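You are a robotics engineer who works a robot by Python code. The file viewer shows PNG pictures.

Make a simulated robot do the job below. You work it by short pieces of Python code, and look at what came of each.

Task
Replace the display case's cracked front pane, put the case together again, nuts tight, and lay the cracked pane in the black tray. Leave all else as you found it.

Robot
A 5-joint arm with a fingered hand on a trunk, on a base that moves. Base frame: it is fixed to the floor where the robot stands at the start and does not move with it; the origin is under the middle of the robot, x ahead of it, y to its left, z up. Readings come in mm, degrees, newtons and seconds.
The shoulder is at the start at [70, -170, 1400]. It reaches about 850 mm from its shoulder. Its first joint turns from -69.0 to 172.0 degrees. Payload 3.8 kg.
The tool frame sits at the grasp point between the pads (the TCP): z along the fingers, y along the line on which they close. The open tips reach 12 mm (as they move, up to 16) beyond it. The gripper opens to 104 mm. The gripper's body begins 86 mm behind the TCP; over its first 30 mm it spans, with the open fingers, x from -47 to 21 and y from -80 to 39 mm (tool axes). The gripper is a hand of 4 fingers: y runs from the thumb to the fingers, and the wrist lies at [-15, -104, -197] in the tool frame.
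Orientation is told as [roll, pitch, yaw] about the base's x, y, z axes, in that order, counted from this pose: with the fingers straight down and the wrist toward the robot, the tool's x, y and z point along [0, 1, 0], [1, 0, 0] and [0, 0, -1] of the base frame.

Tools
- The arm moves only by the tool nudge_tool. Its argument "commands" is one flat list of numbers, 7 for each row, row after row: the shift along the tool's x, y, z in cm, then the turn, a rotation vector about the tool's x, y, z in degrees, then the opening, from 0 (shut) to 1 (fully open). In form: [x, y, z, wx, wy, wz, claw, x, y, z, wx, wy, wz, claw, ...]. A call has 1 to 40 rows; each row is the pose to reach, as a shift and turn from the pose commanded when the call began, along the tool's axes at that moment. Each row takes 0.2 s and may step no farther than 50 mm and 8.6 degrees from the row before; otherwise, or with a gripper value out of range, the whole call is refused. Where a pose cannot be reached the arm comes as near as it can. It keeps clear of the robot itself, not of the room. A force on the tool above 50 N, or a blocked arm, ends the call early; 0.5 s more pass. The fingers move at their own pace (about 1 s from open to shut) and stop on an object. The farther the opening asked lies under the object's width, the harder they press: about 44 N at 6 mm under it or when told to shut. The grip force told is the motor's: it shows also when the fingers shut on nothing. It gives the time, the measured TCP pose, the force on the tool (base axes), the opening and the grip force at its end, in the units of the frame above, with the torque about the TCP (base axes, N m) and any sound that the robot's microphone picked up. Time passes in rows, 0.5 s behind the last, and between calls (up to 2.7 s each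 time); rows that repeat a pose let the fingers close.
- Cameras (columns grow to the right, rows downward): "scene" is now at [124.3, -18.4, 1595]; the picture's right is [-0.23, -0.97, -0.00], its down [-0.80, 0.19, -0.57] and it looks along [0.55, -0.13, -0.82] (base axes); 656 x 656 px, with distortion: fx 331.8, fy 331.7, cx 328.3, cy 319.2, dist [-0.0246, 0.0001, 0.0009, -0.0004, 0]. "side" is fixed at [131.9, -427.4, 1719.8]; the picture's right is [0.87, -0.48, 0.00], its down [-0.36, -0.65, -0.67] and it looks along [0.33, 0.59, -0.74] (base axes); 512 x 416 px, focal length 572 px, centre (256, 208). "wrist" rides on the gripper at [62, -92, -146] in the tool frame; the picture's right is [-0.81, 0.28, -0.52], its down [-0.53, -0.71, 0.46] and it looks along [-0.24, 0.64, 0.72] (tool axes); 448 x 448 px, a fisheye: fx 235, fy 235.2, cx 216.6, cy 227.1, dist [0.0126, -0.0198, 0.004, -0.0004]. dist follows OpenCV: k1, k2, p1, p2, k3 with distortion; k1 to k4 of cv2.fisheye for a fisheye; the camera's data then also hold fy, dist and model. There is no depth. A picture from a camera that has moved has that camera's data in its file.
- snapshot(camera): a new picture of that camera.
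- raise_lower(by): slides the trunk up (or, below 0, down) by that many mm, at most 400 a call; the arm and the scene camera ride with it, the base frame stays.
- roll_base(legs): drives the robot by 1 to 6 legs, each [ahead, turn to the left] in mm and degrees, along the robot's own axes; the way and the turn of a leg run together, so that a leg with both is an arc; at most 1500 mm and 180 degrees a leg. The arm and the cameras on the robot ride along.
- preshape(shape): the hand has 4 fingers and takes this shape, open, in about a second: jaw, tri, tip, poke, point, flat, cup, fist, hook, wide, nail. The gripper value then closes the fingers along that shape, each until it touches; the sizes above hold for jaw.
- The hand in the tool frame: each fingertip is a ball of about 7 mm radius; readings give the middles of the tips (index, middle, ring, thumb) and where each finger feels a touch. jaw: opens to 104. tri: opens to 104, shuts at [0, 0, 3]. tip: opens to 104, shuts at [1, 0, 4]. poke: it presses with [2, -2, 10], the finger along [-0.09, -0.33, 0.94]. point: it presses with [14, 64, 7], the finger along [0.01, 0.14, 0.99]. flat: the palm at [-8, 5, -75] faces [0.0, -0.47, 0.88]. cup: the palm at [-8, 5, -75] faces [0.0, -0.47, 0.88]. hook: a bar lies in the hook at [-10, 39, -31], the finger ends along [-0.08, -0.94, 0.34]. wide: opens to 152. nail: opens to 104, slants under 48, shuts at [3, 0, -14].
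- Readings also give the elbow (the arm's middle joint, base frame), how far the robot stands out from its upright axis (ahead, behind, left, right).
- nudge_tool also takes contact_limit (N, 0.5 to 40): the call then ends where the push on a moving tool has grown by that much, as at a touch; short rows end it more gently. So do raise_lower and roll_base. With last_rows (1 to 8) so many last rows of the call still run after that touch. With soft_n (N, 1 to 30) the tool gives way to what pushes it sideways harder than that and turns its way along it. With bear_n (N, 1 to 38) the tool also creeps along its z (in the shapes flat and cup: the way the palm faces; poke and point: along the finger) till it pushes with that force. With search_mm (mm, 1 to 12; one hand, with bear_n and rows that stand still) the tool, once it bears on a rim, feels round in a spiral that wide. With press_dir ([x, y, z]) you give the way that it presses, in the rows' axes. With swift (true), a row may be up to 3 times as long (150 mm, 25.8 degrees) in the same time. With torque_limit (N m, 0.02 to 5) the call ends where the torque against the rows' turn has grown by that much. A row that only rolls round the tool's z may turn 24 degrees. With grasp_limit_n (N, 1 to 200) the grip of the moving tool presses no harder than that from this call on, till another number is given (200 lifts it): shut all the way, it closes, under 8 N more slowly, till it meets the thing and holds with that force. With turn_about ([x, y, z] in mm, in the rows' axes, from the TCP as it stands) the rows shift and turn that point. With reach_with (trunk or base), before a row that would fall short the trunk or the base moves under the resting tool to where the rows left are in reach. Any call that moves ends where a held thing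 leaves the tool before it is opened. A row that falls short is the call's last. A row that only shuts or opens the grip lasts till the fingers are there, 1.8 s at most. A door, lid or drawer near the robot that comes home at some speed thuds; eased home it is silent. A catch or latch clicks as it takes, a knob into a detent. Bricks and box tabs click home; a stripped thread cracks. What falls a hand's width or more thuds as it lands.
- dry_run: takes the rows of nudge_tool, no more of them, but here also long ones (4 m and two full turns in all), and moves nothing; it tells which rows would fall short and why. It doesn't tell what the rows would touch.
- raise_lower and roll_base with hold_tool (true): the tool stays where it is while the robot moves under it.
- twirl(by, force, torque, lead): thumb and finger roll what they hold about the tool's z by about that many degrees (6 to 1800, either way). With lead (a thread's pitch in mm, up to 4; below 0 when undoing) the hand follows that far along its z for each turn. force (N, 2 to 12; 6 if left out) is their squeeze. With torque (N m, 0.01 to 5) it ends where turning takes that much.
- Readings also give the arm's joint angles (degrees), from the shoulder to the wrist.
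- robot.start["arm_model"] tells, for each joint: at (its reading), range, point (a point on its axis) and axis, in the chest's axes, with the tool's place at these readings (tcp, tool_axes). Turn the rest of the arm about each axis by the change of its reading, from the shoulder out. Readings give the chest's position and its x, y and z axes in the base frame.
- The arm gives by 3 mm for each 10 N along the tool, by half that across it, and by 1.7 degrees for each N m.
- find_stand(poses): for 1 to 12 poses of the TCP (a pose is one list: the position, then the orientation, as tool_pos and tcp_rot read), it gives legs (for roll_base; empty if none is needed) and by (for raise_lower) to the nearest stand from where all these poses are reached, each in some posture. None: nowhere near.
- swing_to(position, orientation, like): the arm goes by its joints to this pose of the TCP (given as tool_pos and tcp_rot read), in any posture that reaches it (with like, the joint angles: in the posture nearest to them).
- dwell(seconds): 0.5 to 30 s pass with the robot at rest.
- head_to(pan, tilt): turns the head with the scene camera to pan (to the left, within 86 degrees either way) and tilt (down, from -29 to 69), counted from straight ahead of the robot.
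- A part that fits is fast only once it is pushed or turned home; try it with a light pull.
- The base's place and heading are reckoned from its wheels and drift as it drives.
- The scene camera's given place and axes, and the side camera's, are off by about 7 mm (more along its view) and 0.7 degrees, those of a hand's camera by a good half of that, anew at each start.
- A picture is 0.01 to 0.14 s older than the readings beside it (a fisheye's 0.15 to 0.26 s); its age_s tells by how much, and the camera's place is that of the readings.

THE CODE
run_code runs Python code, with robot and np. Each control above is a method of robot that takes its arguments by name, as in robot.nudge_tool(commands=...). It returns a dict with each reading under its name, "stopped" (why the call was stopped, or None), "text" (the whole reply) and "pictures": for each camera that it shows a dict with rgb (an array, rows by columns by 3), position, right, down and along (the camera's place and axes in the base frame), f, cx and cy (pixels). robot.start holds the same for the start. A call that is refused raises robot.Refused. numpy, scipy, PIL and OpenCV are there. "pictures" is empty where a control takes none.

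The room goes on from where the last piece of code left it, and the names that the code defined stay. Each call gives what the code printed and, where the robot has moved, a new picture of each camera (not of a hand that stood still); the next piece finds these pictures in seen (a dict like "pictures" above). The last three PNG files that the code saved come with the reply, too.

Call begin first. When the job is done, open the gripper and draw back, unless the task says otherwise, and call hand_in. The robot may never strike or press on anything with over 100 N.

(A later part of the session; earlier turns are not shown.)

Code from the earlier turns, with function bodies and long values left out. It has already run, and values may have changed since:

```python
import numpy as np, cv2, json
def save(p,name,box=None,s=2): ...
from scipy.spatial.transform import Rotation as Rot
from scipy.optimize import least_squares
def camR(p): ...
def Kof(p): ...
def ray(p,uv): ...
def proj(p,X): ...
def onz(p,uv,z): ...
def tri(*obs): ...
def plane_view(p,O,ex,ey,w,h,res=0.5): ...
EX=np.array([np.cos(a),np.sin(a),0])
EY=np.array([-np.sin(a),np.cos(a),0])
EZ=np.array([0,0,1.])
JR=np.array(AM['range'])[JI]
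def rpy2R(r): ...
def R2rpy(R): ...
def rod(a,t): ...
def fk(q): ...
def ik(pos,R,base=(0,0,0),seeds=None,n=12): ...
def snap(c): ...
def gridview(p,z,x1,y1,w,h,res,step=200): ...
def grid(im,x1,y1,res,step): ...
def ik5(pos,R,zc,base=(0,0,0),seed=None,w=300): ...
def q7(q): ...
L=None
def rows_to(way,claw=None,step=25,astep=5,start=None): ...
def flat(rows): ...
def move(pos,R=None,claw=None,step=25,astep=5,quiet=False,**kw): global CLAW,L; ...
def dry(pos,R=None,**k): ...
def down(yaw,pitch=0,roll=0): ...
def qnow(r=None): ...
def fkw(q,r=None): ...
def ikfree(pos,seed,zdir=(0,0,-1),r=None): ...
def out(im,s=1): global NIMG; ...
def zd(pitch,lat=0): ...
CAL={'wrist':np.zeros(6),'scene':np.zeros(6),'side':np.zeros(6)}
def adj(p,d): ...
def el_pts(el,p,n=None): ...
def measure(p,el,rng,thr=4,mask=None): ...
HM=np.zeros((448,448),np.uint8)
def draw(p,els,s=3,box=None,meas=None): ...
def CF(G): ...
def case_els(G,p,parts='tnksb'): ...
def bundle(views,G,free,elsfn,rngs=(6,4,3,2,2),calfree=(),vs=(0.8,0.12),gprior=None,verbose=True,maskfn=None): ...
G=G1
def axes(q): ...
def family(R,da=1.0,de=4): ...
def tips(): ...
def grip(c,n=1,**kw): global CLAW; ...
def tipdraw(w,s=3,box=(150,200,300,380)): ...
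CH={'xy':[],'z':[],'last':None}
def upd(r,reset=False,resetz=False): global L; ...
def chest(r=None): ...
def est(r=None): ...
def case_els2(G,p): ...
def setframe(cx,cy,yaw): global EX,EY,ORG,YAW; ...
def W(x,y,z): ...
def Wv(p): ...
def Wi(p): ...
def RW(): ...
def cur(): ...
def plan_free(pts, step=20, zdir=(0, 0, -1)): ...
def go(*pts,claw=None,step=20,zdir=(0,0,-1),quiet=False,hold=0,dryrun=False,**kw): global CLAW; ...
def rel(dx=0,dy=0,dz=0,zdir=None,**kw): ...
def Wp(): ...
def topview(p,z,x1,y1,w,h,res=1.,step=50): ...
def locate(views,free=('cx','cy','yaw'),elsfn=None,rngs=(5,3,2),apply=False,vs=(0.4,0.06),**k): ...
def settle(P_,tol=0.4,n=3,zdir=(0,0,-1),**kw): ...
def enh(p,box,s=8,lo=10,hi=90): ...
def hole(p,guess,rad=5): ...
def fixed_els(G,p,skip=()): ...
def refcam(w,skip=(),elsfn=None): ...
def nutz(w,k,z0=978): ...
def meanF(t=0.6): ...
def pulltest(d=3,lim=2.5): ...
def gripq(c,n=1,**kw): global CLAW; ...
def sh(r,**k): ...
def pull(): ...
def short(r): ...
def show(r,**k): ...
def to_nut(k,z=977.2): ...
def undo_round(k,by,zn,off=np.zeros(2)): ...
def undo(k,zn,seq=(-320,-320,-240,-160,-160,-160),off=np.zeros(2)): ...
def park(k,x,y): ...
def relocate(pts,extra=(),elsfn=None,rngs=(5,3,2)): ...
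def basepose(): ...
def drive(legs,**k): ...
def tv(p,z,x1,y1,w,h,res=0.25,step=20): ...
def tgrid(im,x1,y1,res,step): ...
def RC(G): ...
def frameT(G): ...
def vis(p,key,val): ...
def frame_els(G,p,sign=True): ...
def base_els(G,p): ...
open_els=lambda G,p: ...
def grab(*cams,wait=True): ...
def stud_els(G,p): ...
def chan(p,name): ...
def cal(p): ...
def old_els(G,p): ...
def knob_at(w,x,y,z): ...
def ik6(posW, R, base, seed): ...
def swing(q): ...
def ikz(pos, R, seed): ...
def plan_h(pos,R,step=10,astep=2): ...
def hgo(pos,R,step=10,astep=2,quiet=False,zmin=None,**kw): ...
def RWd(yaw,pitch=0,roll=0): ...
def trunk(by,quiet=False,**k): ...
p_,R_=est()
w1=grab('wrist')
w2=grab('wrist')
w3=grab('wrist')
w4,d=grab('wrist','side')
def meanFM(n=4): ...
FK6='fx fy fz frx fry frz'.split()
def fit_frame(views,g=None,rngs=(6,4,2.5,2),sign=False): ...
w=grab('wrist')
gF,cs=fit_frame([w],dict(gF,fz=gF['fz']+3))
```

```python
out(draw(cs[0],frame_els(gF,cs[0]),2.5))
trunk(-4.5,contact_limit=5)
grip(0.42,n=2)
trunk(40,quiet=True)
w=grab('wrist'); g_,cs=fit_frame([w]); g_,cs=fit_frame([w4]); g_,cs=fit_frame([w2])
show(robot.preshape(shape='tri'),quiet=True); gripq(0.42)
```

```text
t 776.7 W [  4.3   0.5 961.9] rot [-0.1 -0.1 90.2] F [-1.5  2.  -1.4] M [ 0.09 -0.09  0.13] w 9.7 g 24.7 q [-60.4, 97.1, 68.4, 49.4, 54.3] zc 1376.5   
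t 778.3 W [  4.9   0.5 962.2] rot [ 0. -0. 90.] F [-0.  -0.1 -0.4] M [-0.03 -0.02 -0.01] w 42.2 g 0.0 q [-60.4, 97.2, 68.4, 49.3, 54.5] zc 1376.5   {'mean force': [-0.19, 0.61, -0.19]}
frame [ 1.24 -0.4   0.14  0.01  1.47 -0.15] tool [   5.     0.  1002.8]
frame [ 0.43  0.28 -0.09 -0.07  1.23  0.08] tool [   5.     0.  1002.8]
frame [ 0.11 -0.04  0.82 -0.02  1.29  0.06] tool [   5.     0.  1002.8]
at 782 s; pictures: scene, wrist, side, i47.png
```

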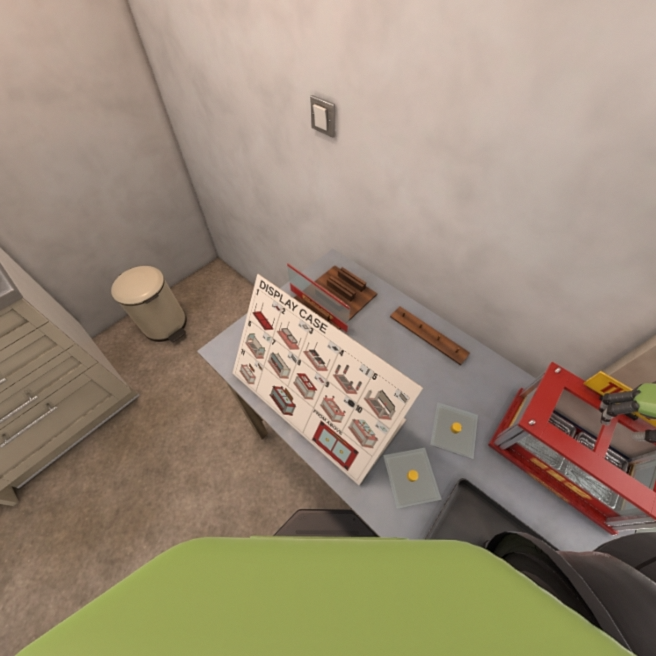

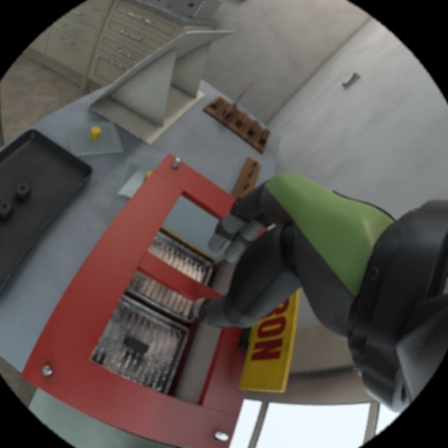

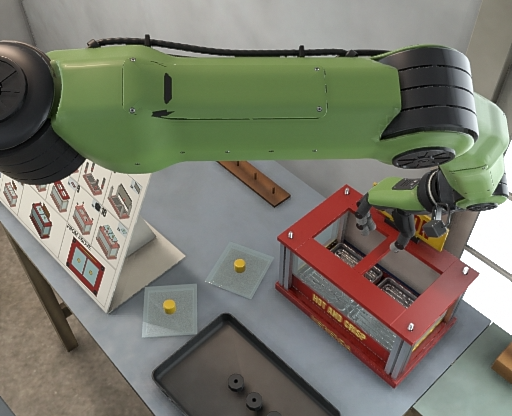

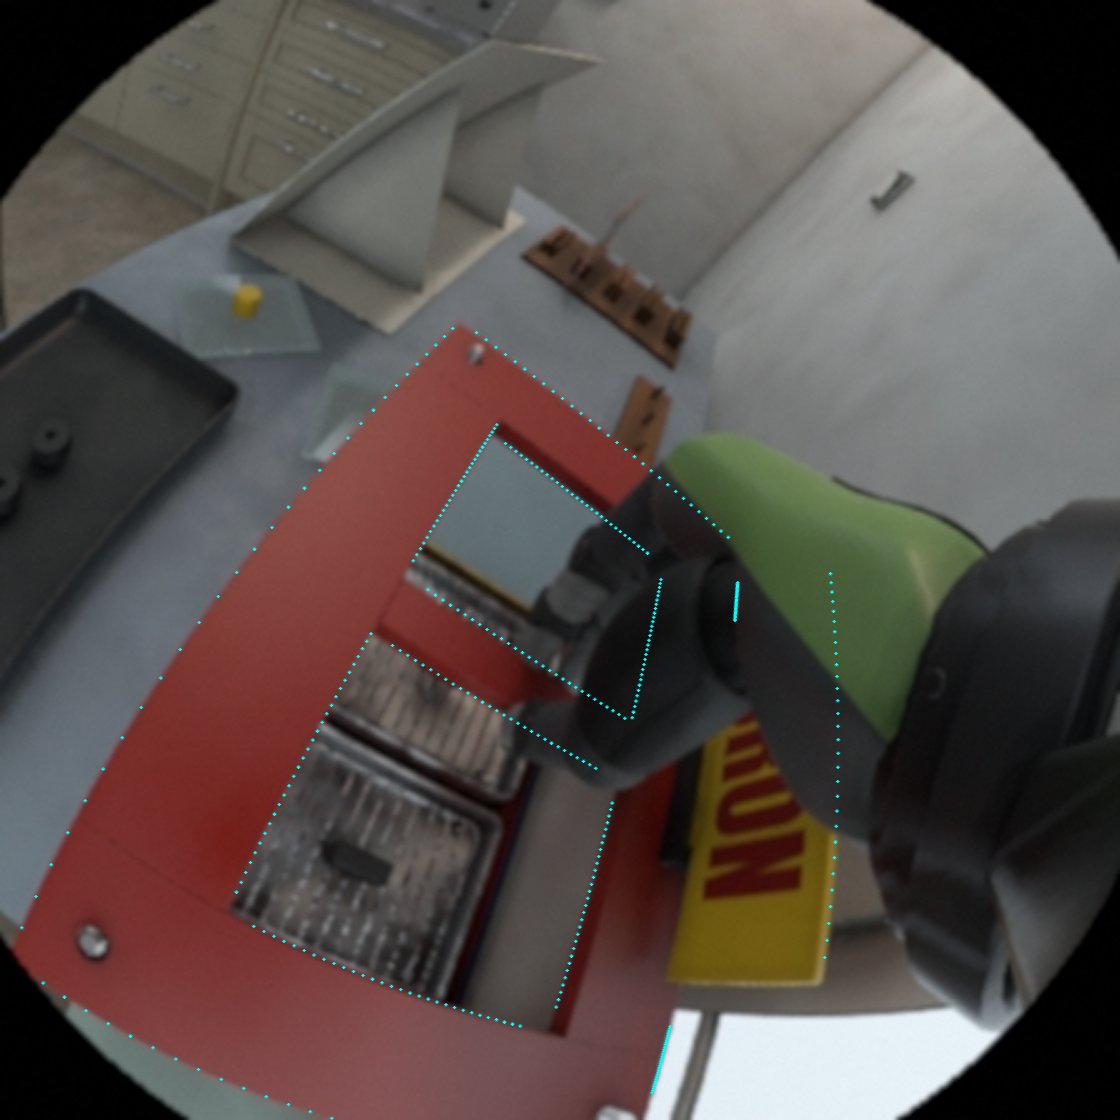

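```python
def edge_res(p,els,rng=3,mask=None):
    o=[]
    for el in els:
        m=measure(p,el,rng,mask=mask)
        if len(m)==0: o.append(None); continue
        uv,nr=el_pts(el,p); k=m[:,0].astype(int); o.append(np.sum((m[:,1:]-uv[k])*nr[k],1).round(1))
    return o
names=['front','left','right']+[f'{n}{s}' for s in 'LR' for n in ('back','of','ob','oi','oo')]+['sign']
for v in (w4,w2):
    p=cal(v); print()
    for n,r in zip(names,edge_res(p,frame_els(G,p),mask=HM)): print(n,r)
d=grab('side')
```

```text
front [-0.3 -0.2 -0.2 -0.2 -0.2 -0.1 -0.1  0.  -0.   0.1  0.1  0.3  0.2  0.5
  0.   0.2  0.3  0.2  0.1  0.   0.2  0.1  0.1]
left [0.3 0.2 0.3 0.3 0.4 0.3 0.3 0.2 0.3]
right [0.4 0.5 0.5 0.8]
backL None
ofL [0.8 1.1 0.7 0.7 0.6 0.6 0.5 0.6 0.8]
obL None
oiL [-0.3 -0.1 -0.3 -0.2 -0.8]
ooL [-0.7 -0.7 -0.6 -0.6 -0.8]
backR [-1.2 -1.1 -1.2 -1.2]
ofR [0.7 0.8 1.1 0.9 1.  1.  0.9 0.8 1.1]
obR [0.2 0.3 0.4 0.5 0.6 0.4]
oiR [-0.3 -0.1  0.2 -0.4 -0.6 -0. ]
ooR [0.6 0.5 1.  0.9 0.9 0.9 1.2 0.8 0.7]
sign [-0.3 -0.2]

front [0.4 0.4 0.4 0.5 0.5 0.5 0.5 0.6 0.6 0.6 0.6 0.6 0.7 0.6 0.8 0.7 0.5 0.4
 0.5 1.5 0.6 0.6 0.4 0.5]
left [0.9 1.  0.7 0.8 0.8 0.8 0.7 0.7 0.7]
right [0.6 0.7 0.8 0.8 0.8 0.8 0.9 1.4 1.5]
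backL None
ofL [0.  0.4 0.6 0.3 0.3 0.3 0.2 0.2 0.5]
obL None
oiL [-0.1 -0.2 -0.3 -0.5 -0.8 -0.1  0.4]
ooL [-1.1 -1.  -1.  -1.  -0.8]
backR [-0.7 -0.9 -0.9 -0.8]
ofR [0.2 0.6 0.7 0.5 0.6 0.5 0.4 0.2 0. ]
obR [0.1 0.1 0.1 0.2 0.3]
oiR [-0.7 -0.6 -0.3 -0.4 -0.8]
ooR [ 0.3 -0.1 -0.1 -0.   0.5  0.7  0.8  0.7  0.7]
sign [0.6 0.4 0.7 0.6 0.5]
at 783 s; pictures: scene, wrist, side
```

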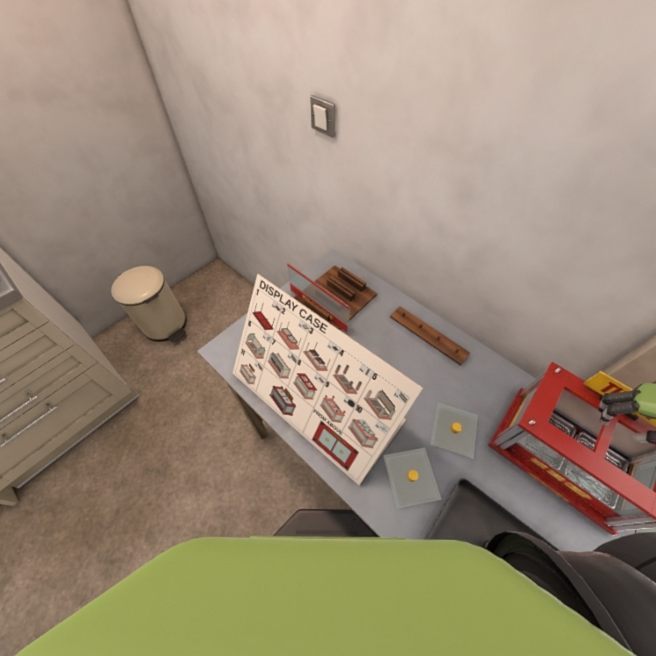

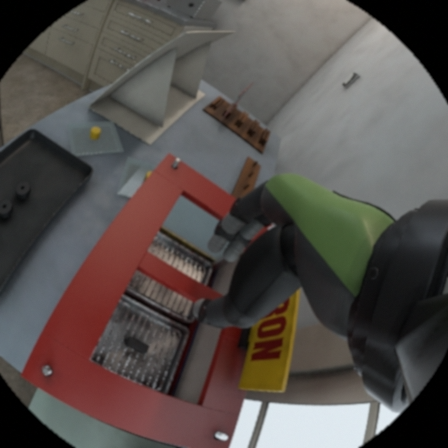

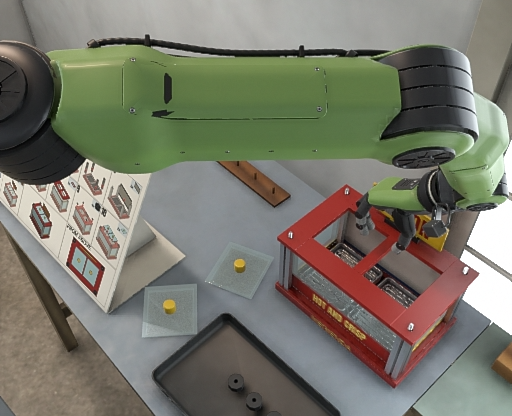

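```python
hgo(W(13,0,0),RWd(90),quiet=True)
if np.linalg.norm(Wp()[:2]-[13,0])>0.6: hgo(W(13,0,0),RWd(90),quiet=True)
REF=[]
for z in (1005,990,975,962.7):
    trunk(z-Wp()[2],contact_limit=3,quiet=True); REF.append(grab('wrist','side'))
print(Wp(),basepose())
g_,cs=fit_frame([REF[-1][0]])
grip(0,n=4,grasp_limit_n=25); print(L.get('touch'),L['fingertips']); print(meanFM())
REF.append(grab('wrist','side')); gF,cs=fit_frame([REF[-1][0]])
trunk(5,contact_limit=12); print(meanFM())
w=grab('wrist'); gF,cs=fit_frame([w],dict(gF,fz=gF['fz']+3))
```

```text
[ 12.22   1.16 963.36] (array([-589.9,  216.2]), np.float64(40.02), np.float64(1371.9))
frame [ 0.85 -0.19 -0.13  0.01  1.3  -0.07] tool [ 12.2   1.2 963.4]
t 793.7 W [ 11.9   0.9 963.2] rot [-0.2  0.4 89.9] F [0.8 1.  0.1] M [ 0.02  0.   -0.05] w 10.4 g 24.5 q [-60.2, 97.9, 67.6, 49.6, 55.2] zc 1372.8   {'mean force': [0.08, 0.29, 0.22]}
[[9.0, 8.4, 3.9], [-8.8, 9.4, 3.6], None, [0.0, -9.2, 2.0]] [[8.8, 12.9, 4.1], [-8.2, 13.4, 4.2], [-24.4, -6.7, -62.8], [-0.1, -14.1, 3.7]]
(array([ 0.47,  0.71, -0.24]), array([-0.  ,  0.02, -0.05]))
frame [ 0.32 -0.59 -0.19 -0.01  1.37  0.01] tool [ 11.9   1.  963.2]
t 797.0 W [ 12.1   0.1 966.1] rot [-0.1  0.3 90. ] F [-0.3  1.4 -3.5] M [-0.01  0.04  0.  ] w 10.3 g 24.9 q [-60.2, 98.0, 67.3, 50.1, 55.2] zc 1374.3   
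(array([-0.37,  1.1 , -2.72]), array([ 0.01, -0.  , -0.02]))
frame [ 0.74 -1.07  2.61 -0.04  0.05  0.11] tool [ 12.3   0.5 966.5]
at 800 s; pictures: scene, wrist, side
```

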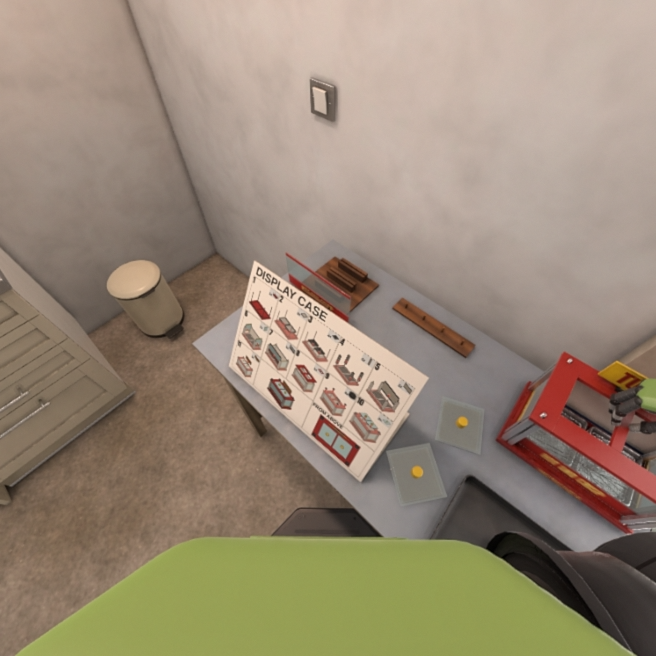

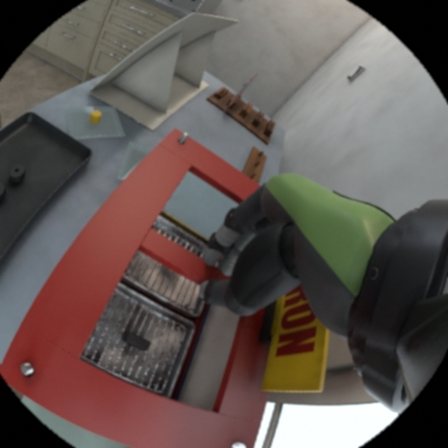

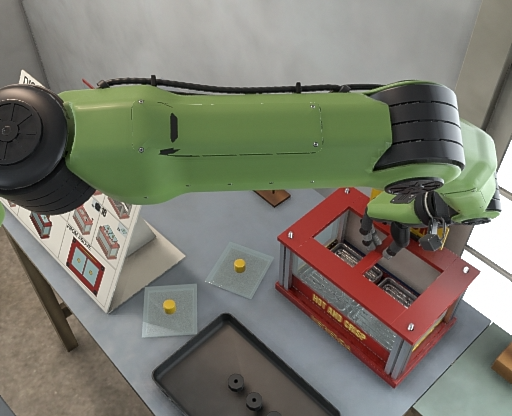

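```python
for by in (5,6):
    trunk(by,contact_limit=8); print(meanFM())
    w=grab('wrist'); gF,cs=fit_frame([w],dict(gF,fz=gF['fz']+by))
    if L['stopped'] or abs(gF['fry']-1.3)>4: break
d=grab('side'); out(draw(cal(d),[],5,(270,150,500,360)))
```

```text
t 800.3 W [ 13.2   0.4 971.9] rot [-0.2  0.3 90. ] F [ 1.2  1.3 -2.9] M [ 0.01  0.01 -0.02] w 10.3 g 24.8 q [-60.1, 98.0, 67.2, 50.2, 55.3] zc 1378.5   
(array([-0.31,  1.28, -2.82]), array([ 0.  , -0.01, -0.02]))
frame [ 1.75 -0.99  7.18  0.02 -0.22  0.1 ] tool [ 13.3   0.3 971.8]
t 803.7 W [ 12.3   0.7 977.2] rot [-0.2  0.3 90. ] F [-0.4  2.  -2.2] M [ 0.03 -0.02  0.01] w 10.3 g 24.8 q [-60.2, 98.0, 67.4, 50.0, 55.2] zc 1385.9   
(array([-0.13,  1.16, -2.84]), array([-0.01, -0.01, -0.01]))
frame [ 0.87 -0.97 12.9  -0.31  0.05  0.16] tool [ 12.7   0.3 977.4]
at 807 s; pictures: scene, wrist, side, i48.png
```

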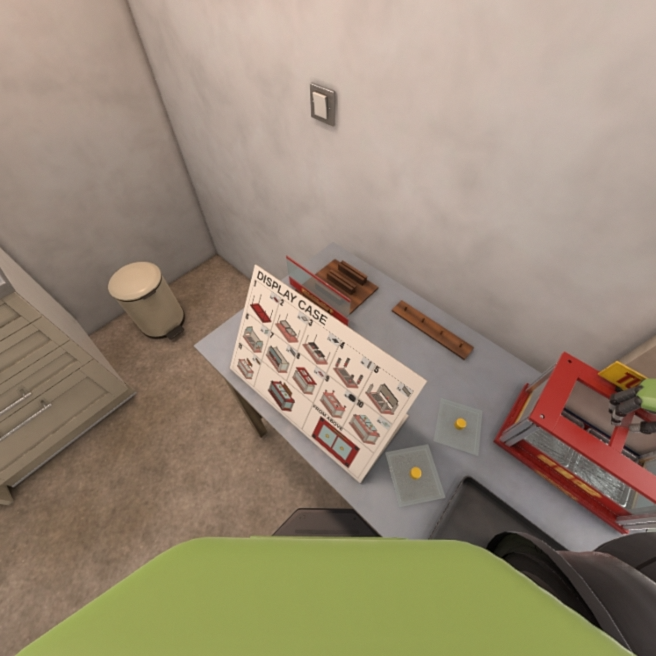

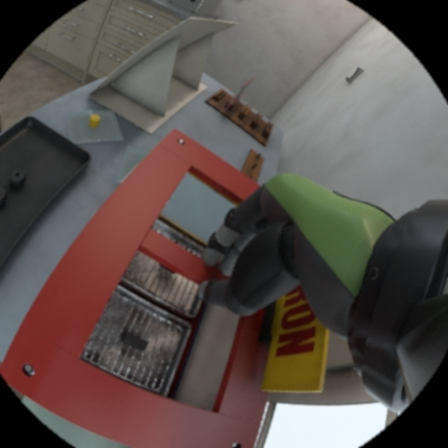

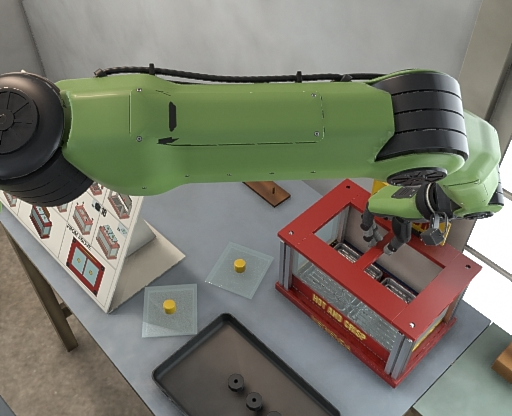

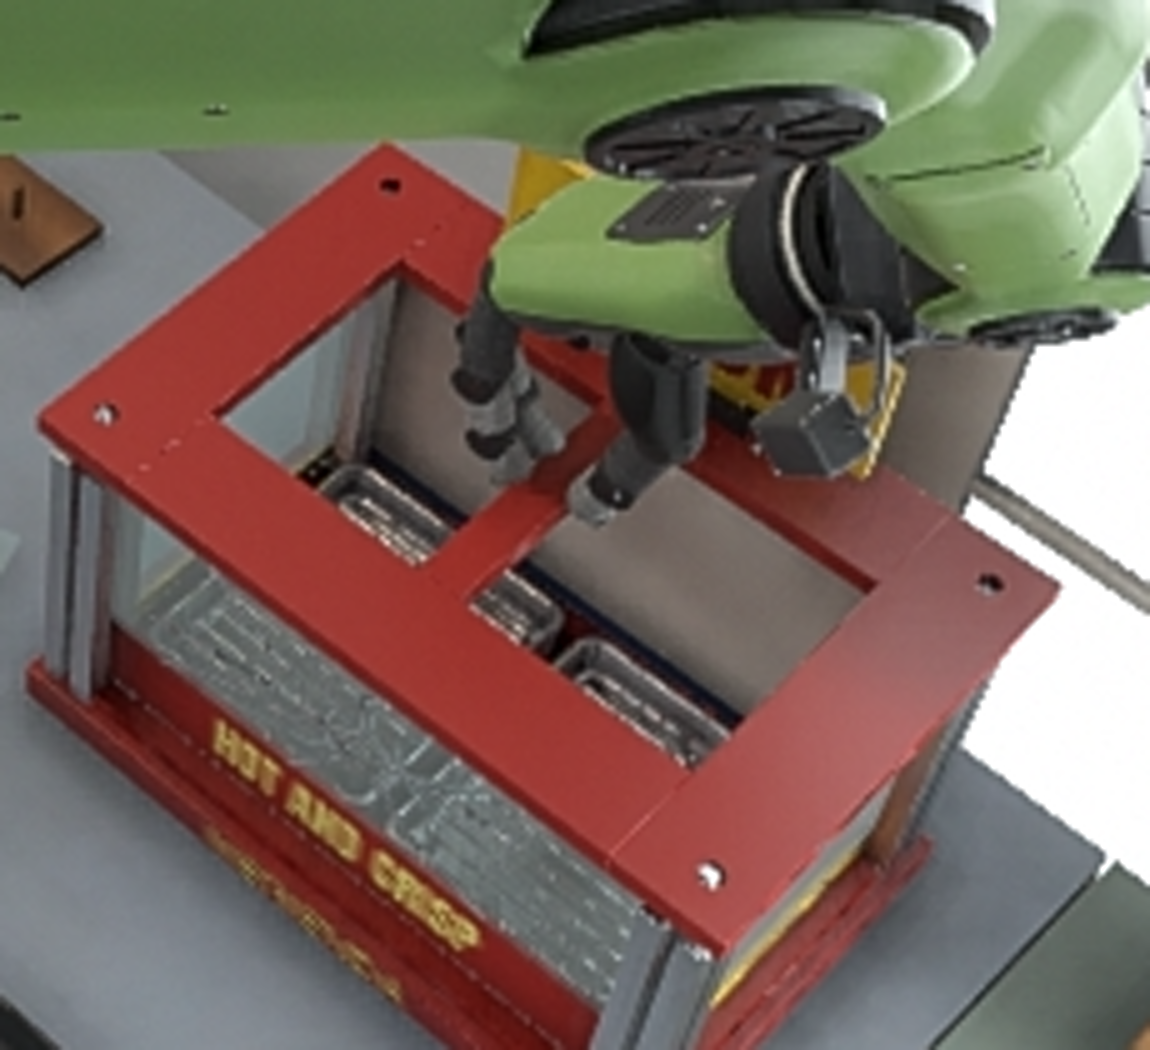

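```python
LIFT=[(w,d,gF)]
for by in (4,5,7,14):
    trunk(by,contact_limit=8,quiet=True); print(meanFM(2))
    w,d=grab('wrist','side'); gF,cs=fit_frame([w],dict(gF,fz=gF['fz']+by)); LIFT.append((w,d,gF))
    if L['stopped'] or abs(gF['fry']-1.3)>4: break
print(L['fingertips'],L.get('touch'))
out(draw(cal(d),[],5,(270,150,500,360)))
```

```text
(array([-0.27,  1.11, -2.83]), array([ 0.01, -0.01,  0.03]))
frame [-0.24 -0.59 17.71 -0.33 -0.17  0.16] tool [ 11.9   0.7 981.5]
(array([ 0.02,  0.06, -2.36]), array([-0.01, -0.02,  0.02]))
frame [ 0.12 -1.18 23.35 -0.2  -0.72 -0.29] tool [ 11.7   0.6 986.9]
(array([ 0.03, -0.07, -2.41]), array([-0.01, -0.  , -0.01]))
frame [ 1.19 -0.9  29.48 -0.56 -0.45 -1.03] tool [ 12.8   0.2 993.2]
(array([-0.4 , -0.08, -2.56]), array([ 0.01, -0.01, -0.01]))
frame [ 2.11 -0.54 44.14 -0.08  1.72  0.08] tool [  12.6    0.7 1008.1]
[[7.0, 13.8, 4.1], [-9.5, 13.3, 3.7], [-25.3, -4.5, -66.7], [0.2, -14.1, 3.6]] [[7.0, 9.5, 4.7], [-9.5, 9.6, 3.4], None, [-0.1, -9.4, 2.4]]
at 817 s; pictures: scene, wrist, side, i49.png
```

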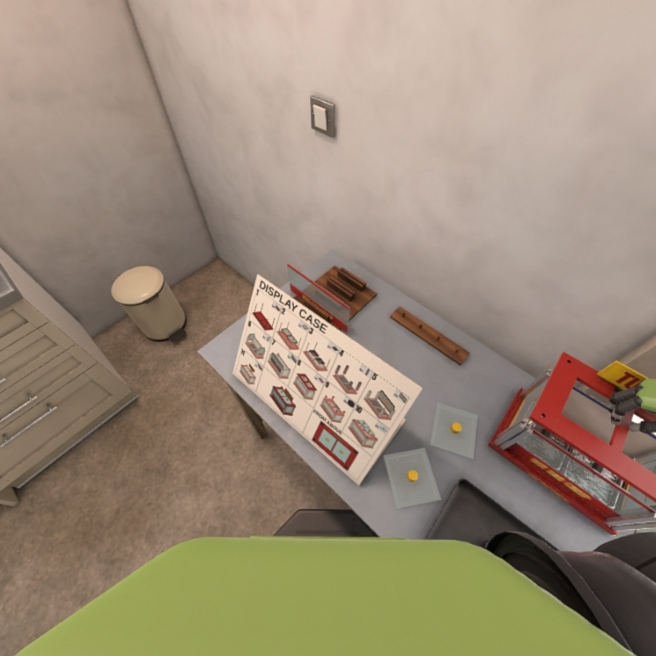

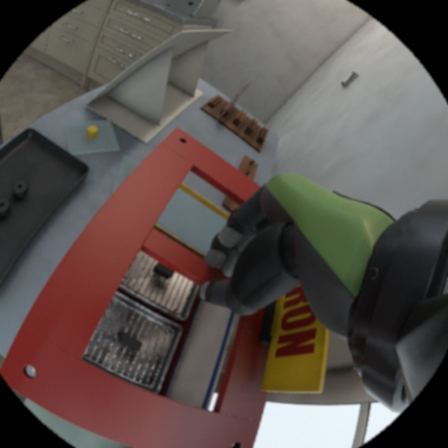

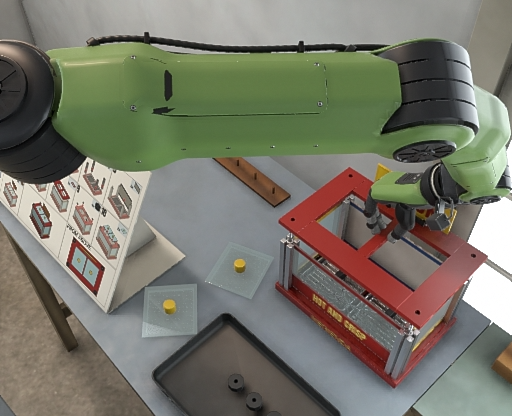

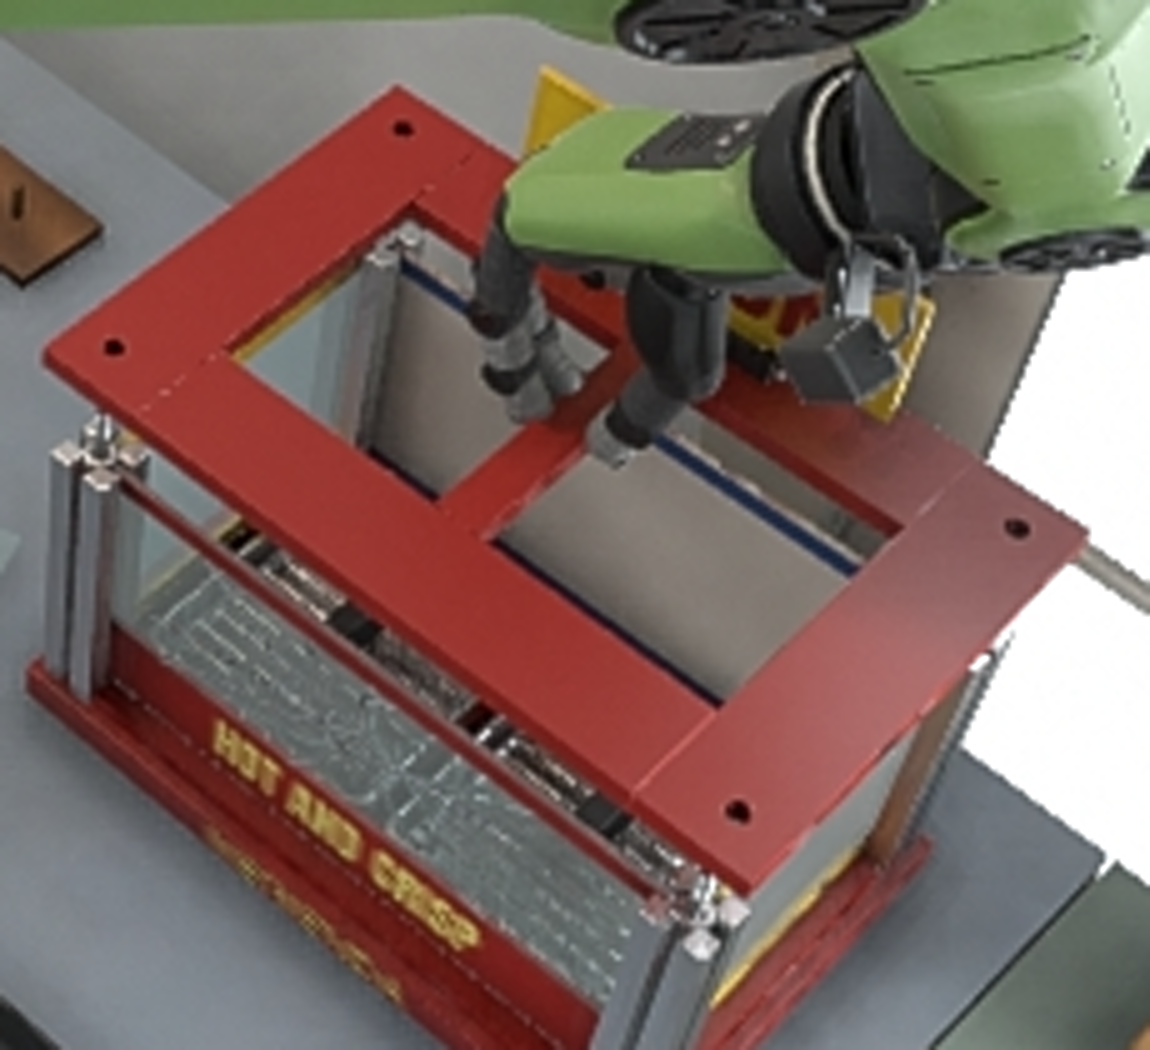

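```python
print(basepose())
bx,by_=basepose()[0]; zc=basepose()[2]
PLAN=[]; sd=np.r_[qnow(),zc]
for h,y in ((47,70),(54,145),(61,225),(68,320),(75,440)):
    x=12-18*y/440
    xq,e,dz,dr,pts=ik6((x,y,1000),down(90-1.7*y/440),(bx,by_,h),sd); sd=xq
    print(h,y,xq.round(),round(e,2),'z',round(1000+zc-xq[5]),'elbow',pts[2].round())
    PLAN.append((h,x,y,90-1.7*y/440))
```

```text
(array([-589.6,  216.1]), np.float64(40.02), np.float64(1416.0))
47 70 [ -60.   93.   73.   41.   57. 1439.] 0.0 z 977 elbow [-151.  -59. 1422.]
54 145 [ -59.   89.   78.   32.   59. 1460.] 0.0 z 956 elbow [-132.  -20. 1431.]
61 225 [ -58.   86.   82.   24.   63. 1471.] 0.0 z 945 elbow [-114.   27. 1433.]
68 320 [ -56.   86.   86.   16.   69. 1467.] 0.0 z 949 elbow [ -93.   89. 1431.]
75 440 [ -53.   92.   89.    9.   82. 1438.] 0.0 z 978 elbow [ -73.  180. 1423.]
at 817 s; pictures: none, as the robot has not moved
```

```python
trunk(1483-zc,quiet=True)
wref=grab('wrist')
def inhand(w,ref,els,rng=5):
    # shift of the held thing's edges (px) against a reference picture
    o=[]
    for el in els:
        a=measure(ref,el,3,mask=HM); p=dict(ref,rgb=w['rgb'],ch={}); b=measure(p,el,rng,mask=HM)
        k=np.intersect1d(a[:,0],b[:,0])
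        if len(k)>2:
            nr=el_pts(el,ref)[1][k.astype(int)]
            o.append(round(float(np.median(np.sum((b[np.isin(b[:,0],k),1:]-a[np.isin(a[:,0],k),1:])*nr,1))),1))
    return o
gF=dict(gF,fz=Wp()[2]-964,frx=0,fry=0,frz=0,fx=0.8,fy=-0.7)
gR,csR=fit_frame([wref],gF,rngs=(3,2)); ELR=frame_els(gR,csR[0]); PREF=csR[0]
for h,x,y,yw in PLAN:
    drive([[0,h-basepose()[1]]])
    hgo(W(x,y,0),RWd(yw),zmin=1003,step=8,astep=1.5)
    w=grab('wrist'); print(inhand(w,PREF,ELR))
```

```text
frame [  1.35  -1.18 111.94   0.22   1.45   0.13] tool [  12.3    0.  1076. ]
t 820.6 W [  35.9   75.9 1075.8] rot [-0.1  0.4 97.1] F [ 1.  -0.2 -2.9] M [-0.03  0.04 -0.03] w 11.1 g 25.4 q [-60.2, 98.0, 67.3, 50.1, 55.2] zc 1482.7   
   base (array([-588. ,  216.8]), np.float64(47.07), np.float64(1483.3))
t 821.9 W [   8.5   69.8 1043.5] rot [ 0.1 -0.2 89.6] F [-0.9  0.6 -2.3] M [-0.01  0.01  0.03] w 10.5 g 25.1 q [-59.8, 92.3, 73.0, 41.2, 56.4] zc 1484.1   
[1.0, -3.2, -3.4, -2.2, 3.1, 3.0, -1.3]
t 823.8 W [  22.3  144.  1043.2] rot [ 0.2 -0.3 96.6] F [ 0.5 -0.4 -2.8] M [-0.03  0.02  0.  ] w 9.6 g 25.4 q [-59.8, 92.3, 73.0, 41.3, 56.4] zc 1483.4   
   base (array([-587.2,  216.8]), np.float64(54.04), np.float64(1483.6))
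t 825.4 W [   5.1  144.1 1021.8] rot [ 0.1 -0.  89.6] F [-1.1 -0.2 -2.8] M [-0.01  0.    0.  ] w 9.6 g 25.1 q [-59.2, 88.4, 78.2, 32.3, 58.6] zc 1484.1   
[-0.7, -3.5, 2.3, -1.1, -1.0, 2.5, 2.5, -4.0, 1.0, -1.1, 3.4]
t 827.1 W [   8.5  215.1 1021.5] rot [ 0.1  0.  96.6] F [ 0.   0.  -2.9] M [ 0.04 -0.01 -0.02] w 10.3 g 24.6 q [-59.2, 88.4, 78.1, 32.4, 58.6] zc 1483.8   
   base (array([-589.8,  214.4]), np.float64(61.05), np.float64(1483.8))
t 828.3 W [   2.5  225.6 1013.3] rot [ 0.1 -0.1 89.4] F [ 0.1 -0.1 -2.6] M [0.02 0.04 0.01] w 10.3 g 25.1 q [-57.6, 86.1, 82.0, 24.8, 62.7] zc 1484.2   
[-1.7, -2.7, 1.1, -0.8, -1.5, 2.3, 2.3, -4.1, 1.2, -0.7, 3.3]
t 830.2 W [  -2.5  300.2 1013.1] rot [ 0.   0.  96.4] F [ 0.7  0.2 -2.3] M [-0.03 -0.    0.04] w 9.4 g 25.1 q [-57.6, 86.2, 82.2, 24.5, 62.7] zc 1483.7   
   base (array([-589.5,  217.5]), np.float64(68.02), np.float64(1483.9))
t 831.9 W [  -1.7  319.7 1015.6] rot [ 0.  -0.1 88.6] F [ 0.2  1.  -2.4] M [-0.02 -0.01 -0.02] w 9.0 g 25.2 q [-55.6, 85.8, 86.0, 16.3, 69.0] zc 1484.3   
[0.2, 1.0, -1.1, -0.4, -0.3, -3.9, -3.9, 4.5, -0.3, -0.9, -3.8]
t 833.5 W [ -17.7  386.6 1014.9] rot [ 0.1 -0.2 95.6] F [-1.4  0.3 -2.5] M [ 0.06 -0.04  0.01] w 9.2 g 24.8 q [-55.6, 85.9, 85.8, 16.6, 69.1] zc 1483.8   
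   base (array([-589.1,  214.3]), np.float64(74.9), np.float64(1484.1))
t 835.3 W [  -6.1  441.2 1046.1] rot [-0.   0.2 88.2] F [ 0.2  0.4 -3.2] M [-0.02 -0.01 -0.02] w 9.3 g 25.0 q [-53.5, 92.9, 89.2, 8.7, 82.2] zc 1485.3   
[0.6, -3.1, -3.7, -2.7, -3.5, 2.2, -4.0, 2.6, -2.7, 3.1]
at 836 s; pictures: scene, wrist, side
```

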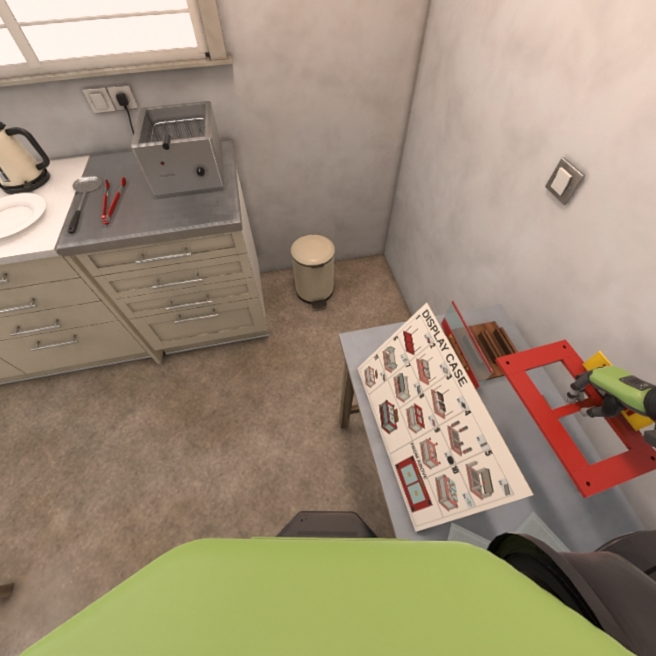

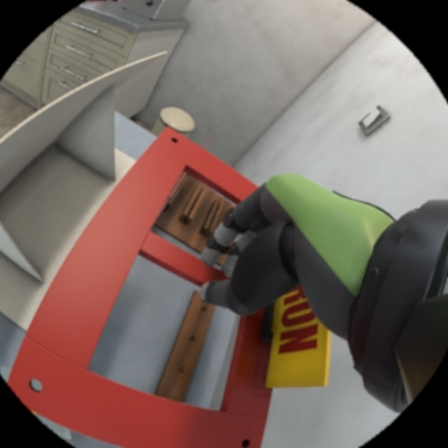

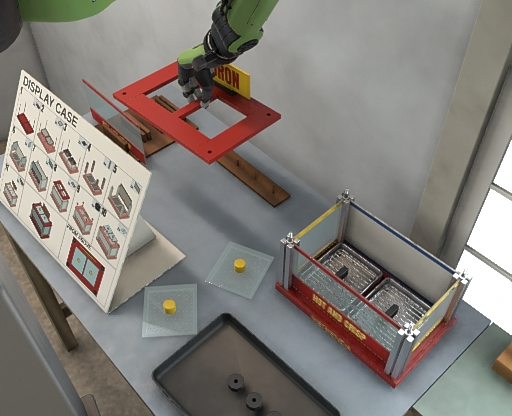

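```python
w,d=grab('wrist','side')
_bundle=bundle
def bundle(views,*a,**k):
    vs_=[]
    for v in views:
        if v['cam']=='side' and 'side' not in k.get('calfree',()):
            c=cal(v); v.setdefault('ch',{}); v=dict(c,cam='side0')
        vs_.append(v)
    return _bundle(vs_,*a,**k)
CAL['side0']=np.zeros(6)
P_=Wp(); g0=dict(G,fx=P_[0]-12,fy=P_[1],fz=P_[2]-963.5,frz=-2,frx=0,fry=0)
gw,cs=fit_frame([w],g0,rngs=(14,10,6,3,2)); gd,cd=fit_frame([d],gw,rngs=(6,4,2.5,2))
print(L['fingertips'],L.get('touch'))
out(draw(cs[0],frame_els(gw,cs[0]),2.2)); out(draw(cd[0],frame_els(gd,cd[0]),5,(90,30,310,220)))
```

```text
frame [-16.66 438.58  82.86  -0.69   2.06   1.52] tool [  -6.   440.8 1046.3]
frame [-15.81 440.41  78.04  -0.54   0.2   -0.23] tool [  -6.   440.8 1046.3]
[[8.2, 11.9, 4.0], [-11.2, 13.5, 4.0], [-25.3, -4.5, -66.7], [0.0, -14.2, 2.9]] [[7.2, 7.8, 3.9], [-10.6, 8.9, 2.5], None, [-0.1, -10.2, 2.6]]
at 836 s; pictures: scene, wrist, side, i50.png, i51.png
```

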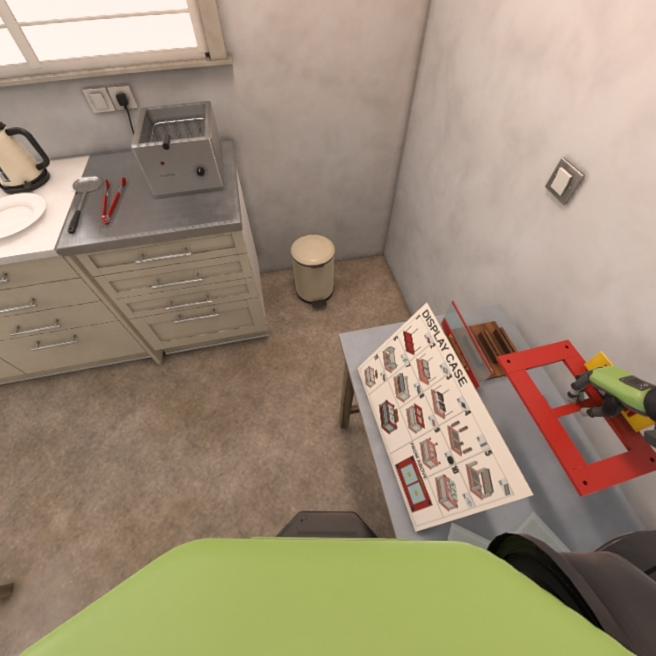

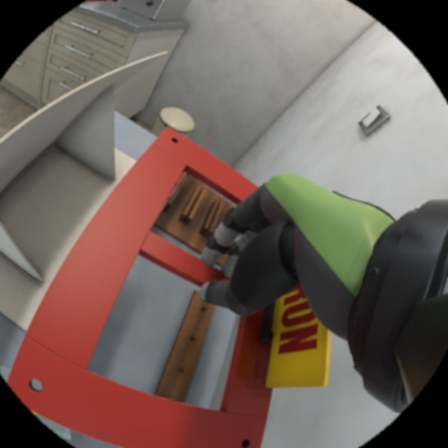

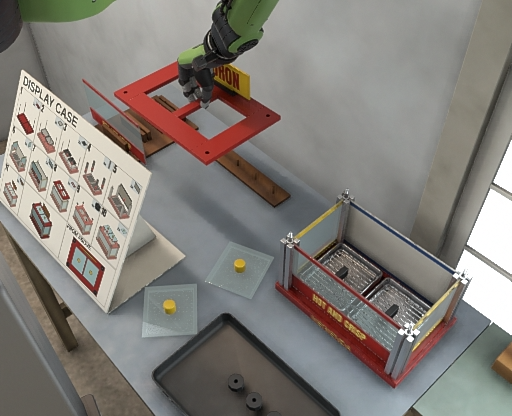

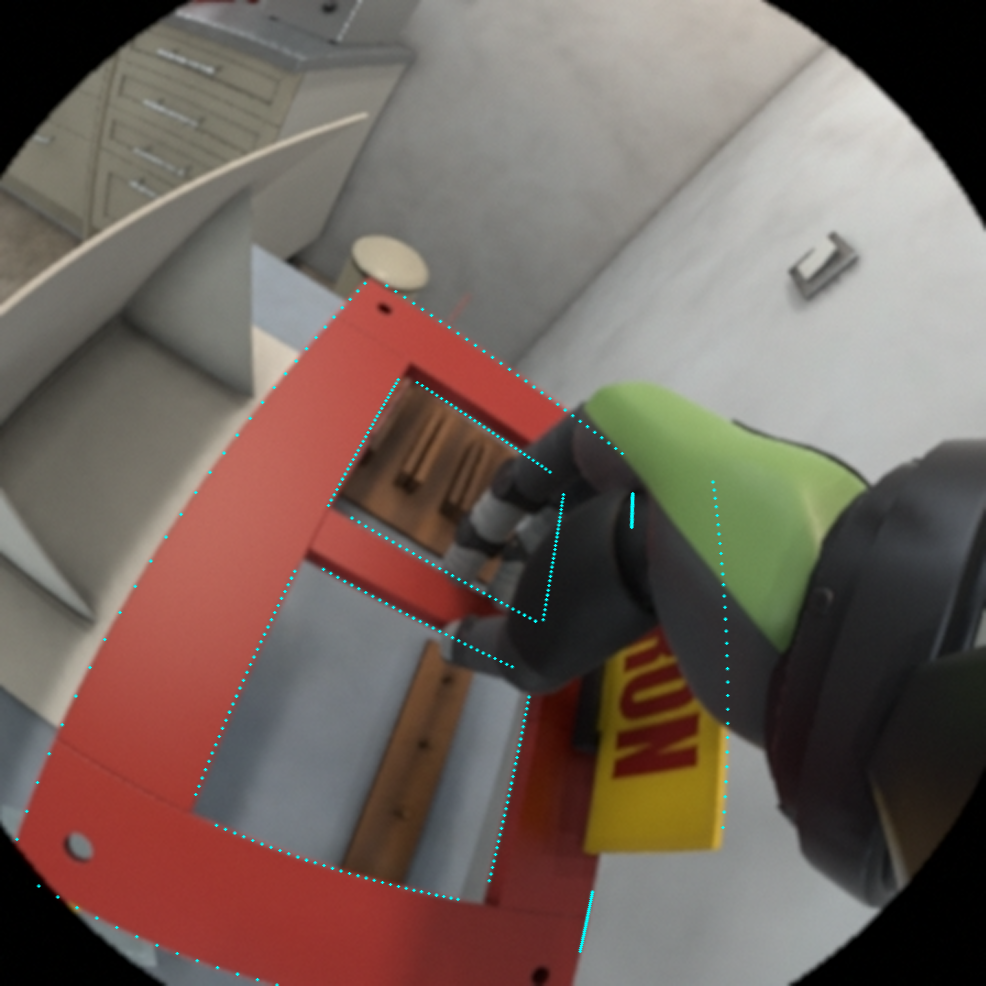

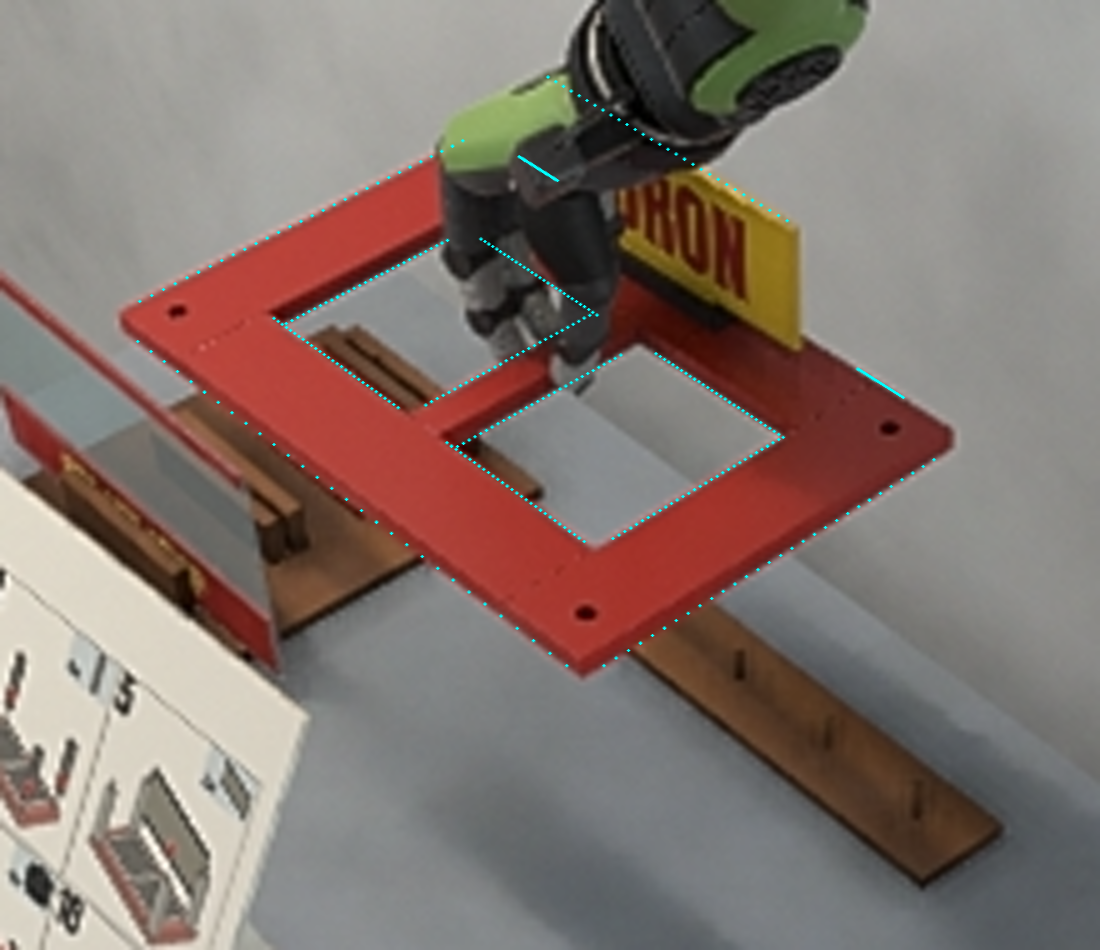

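```python
hgo(W(-7,439,0),RWd(86.2),step=5,astep=1)
trunk(960-Wp()[2],quiet=True,contact_limit=4)
trunk(-100,contact_limit=3)
w,d=grab('wrist','side')
P_=Wp(); g0=dict(gw,fx=P_[0]-11,fy=P_[1]-1,fz=P_[2]-963.5,frz=-1)
gw,cs=fit_frame([w],g0,rngs=(10,6,3,2)); gd,cd=fit_frame([d],gw,rngs=(6,4,2.5,2))
out(draw(cd[0],frame_els(gd,cd[0]),5,(100,90,320,290)))
```

```text
t 837.4 W [  -7.8  439.7 1044.2] rot [ 0.   0.2 86.3] F [-0.2  0.3 -3. ] M [-0.01  0.    0.02] w 10.4 g 25.0 q [-53.4, 92.2, 90.0, 6.9, 83.0] zc 1485.0   
t 850.0 W [ -7.8 438.6 860. ] rot [ 0.1  0.2 86.3] F [ 0.6 -0.3 -2.7] M [-0.03  0.01  0.  ] w 9.1 g 25.3 q [-53.5, 92.1, 90.0, 6.9, 83.0] zc 1301.7   
frame [ -19.73  437.83 -103.87   -0.48    2.62   -5.64] tool [ -7.2 438.4 860. ]
frame [ -17.29  442.04 -110.85    0.31    1.21   -4.24] tool [ -7.2 438.4 860. ]
at 851 s; pictures: scene, wrist, side, i52.png
```

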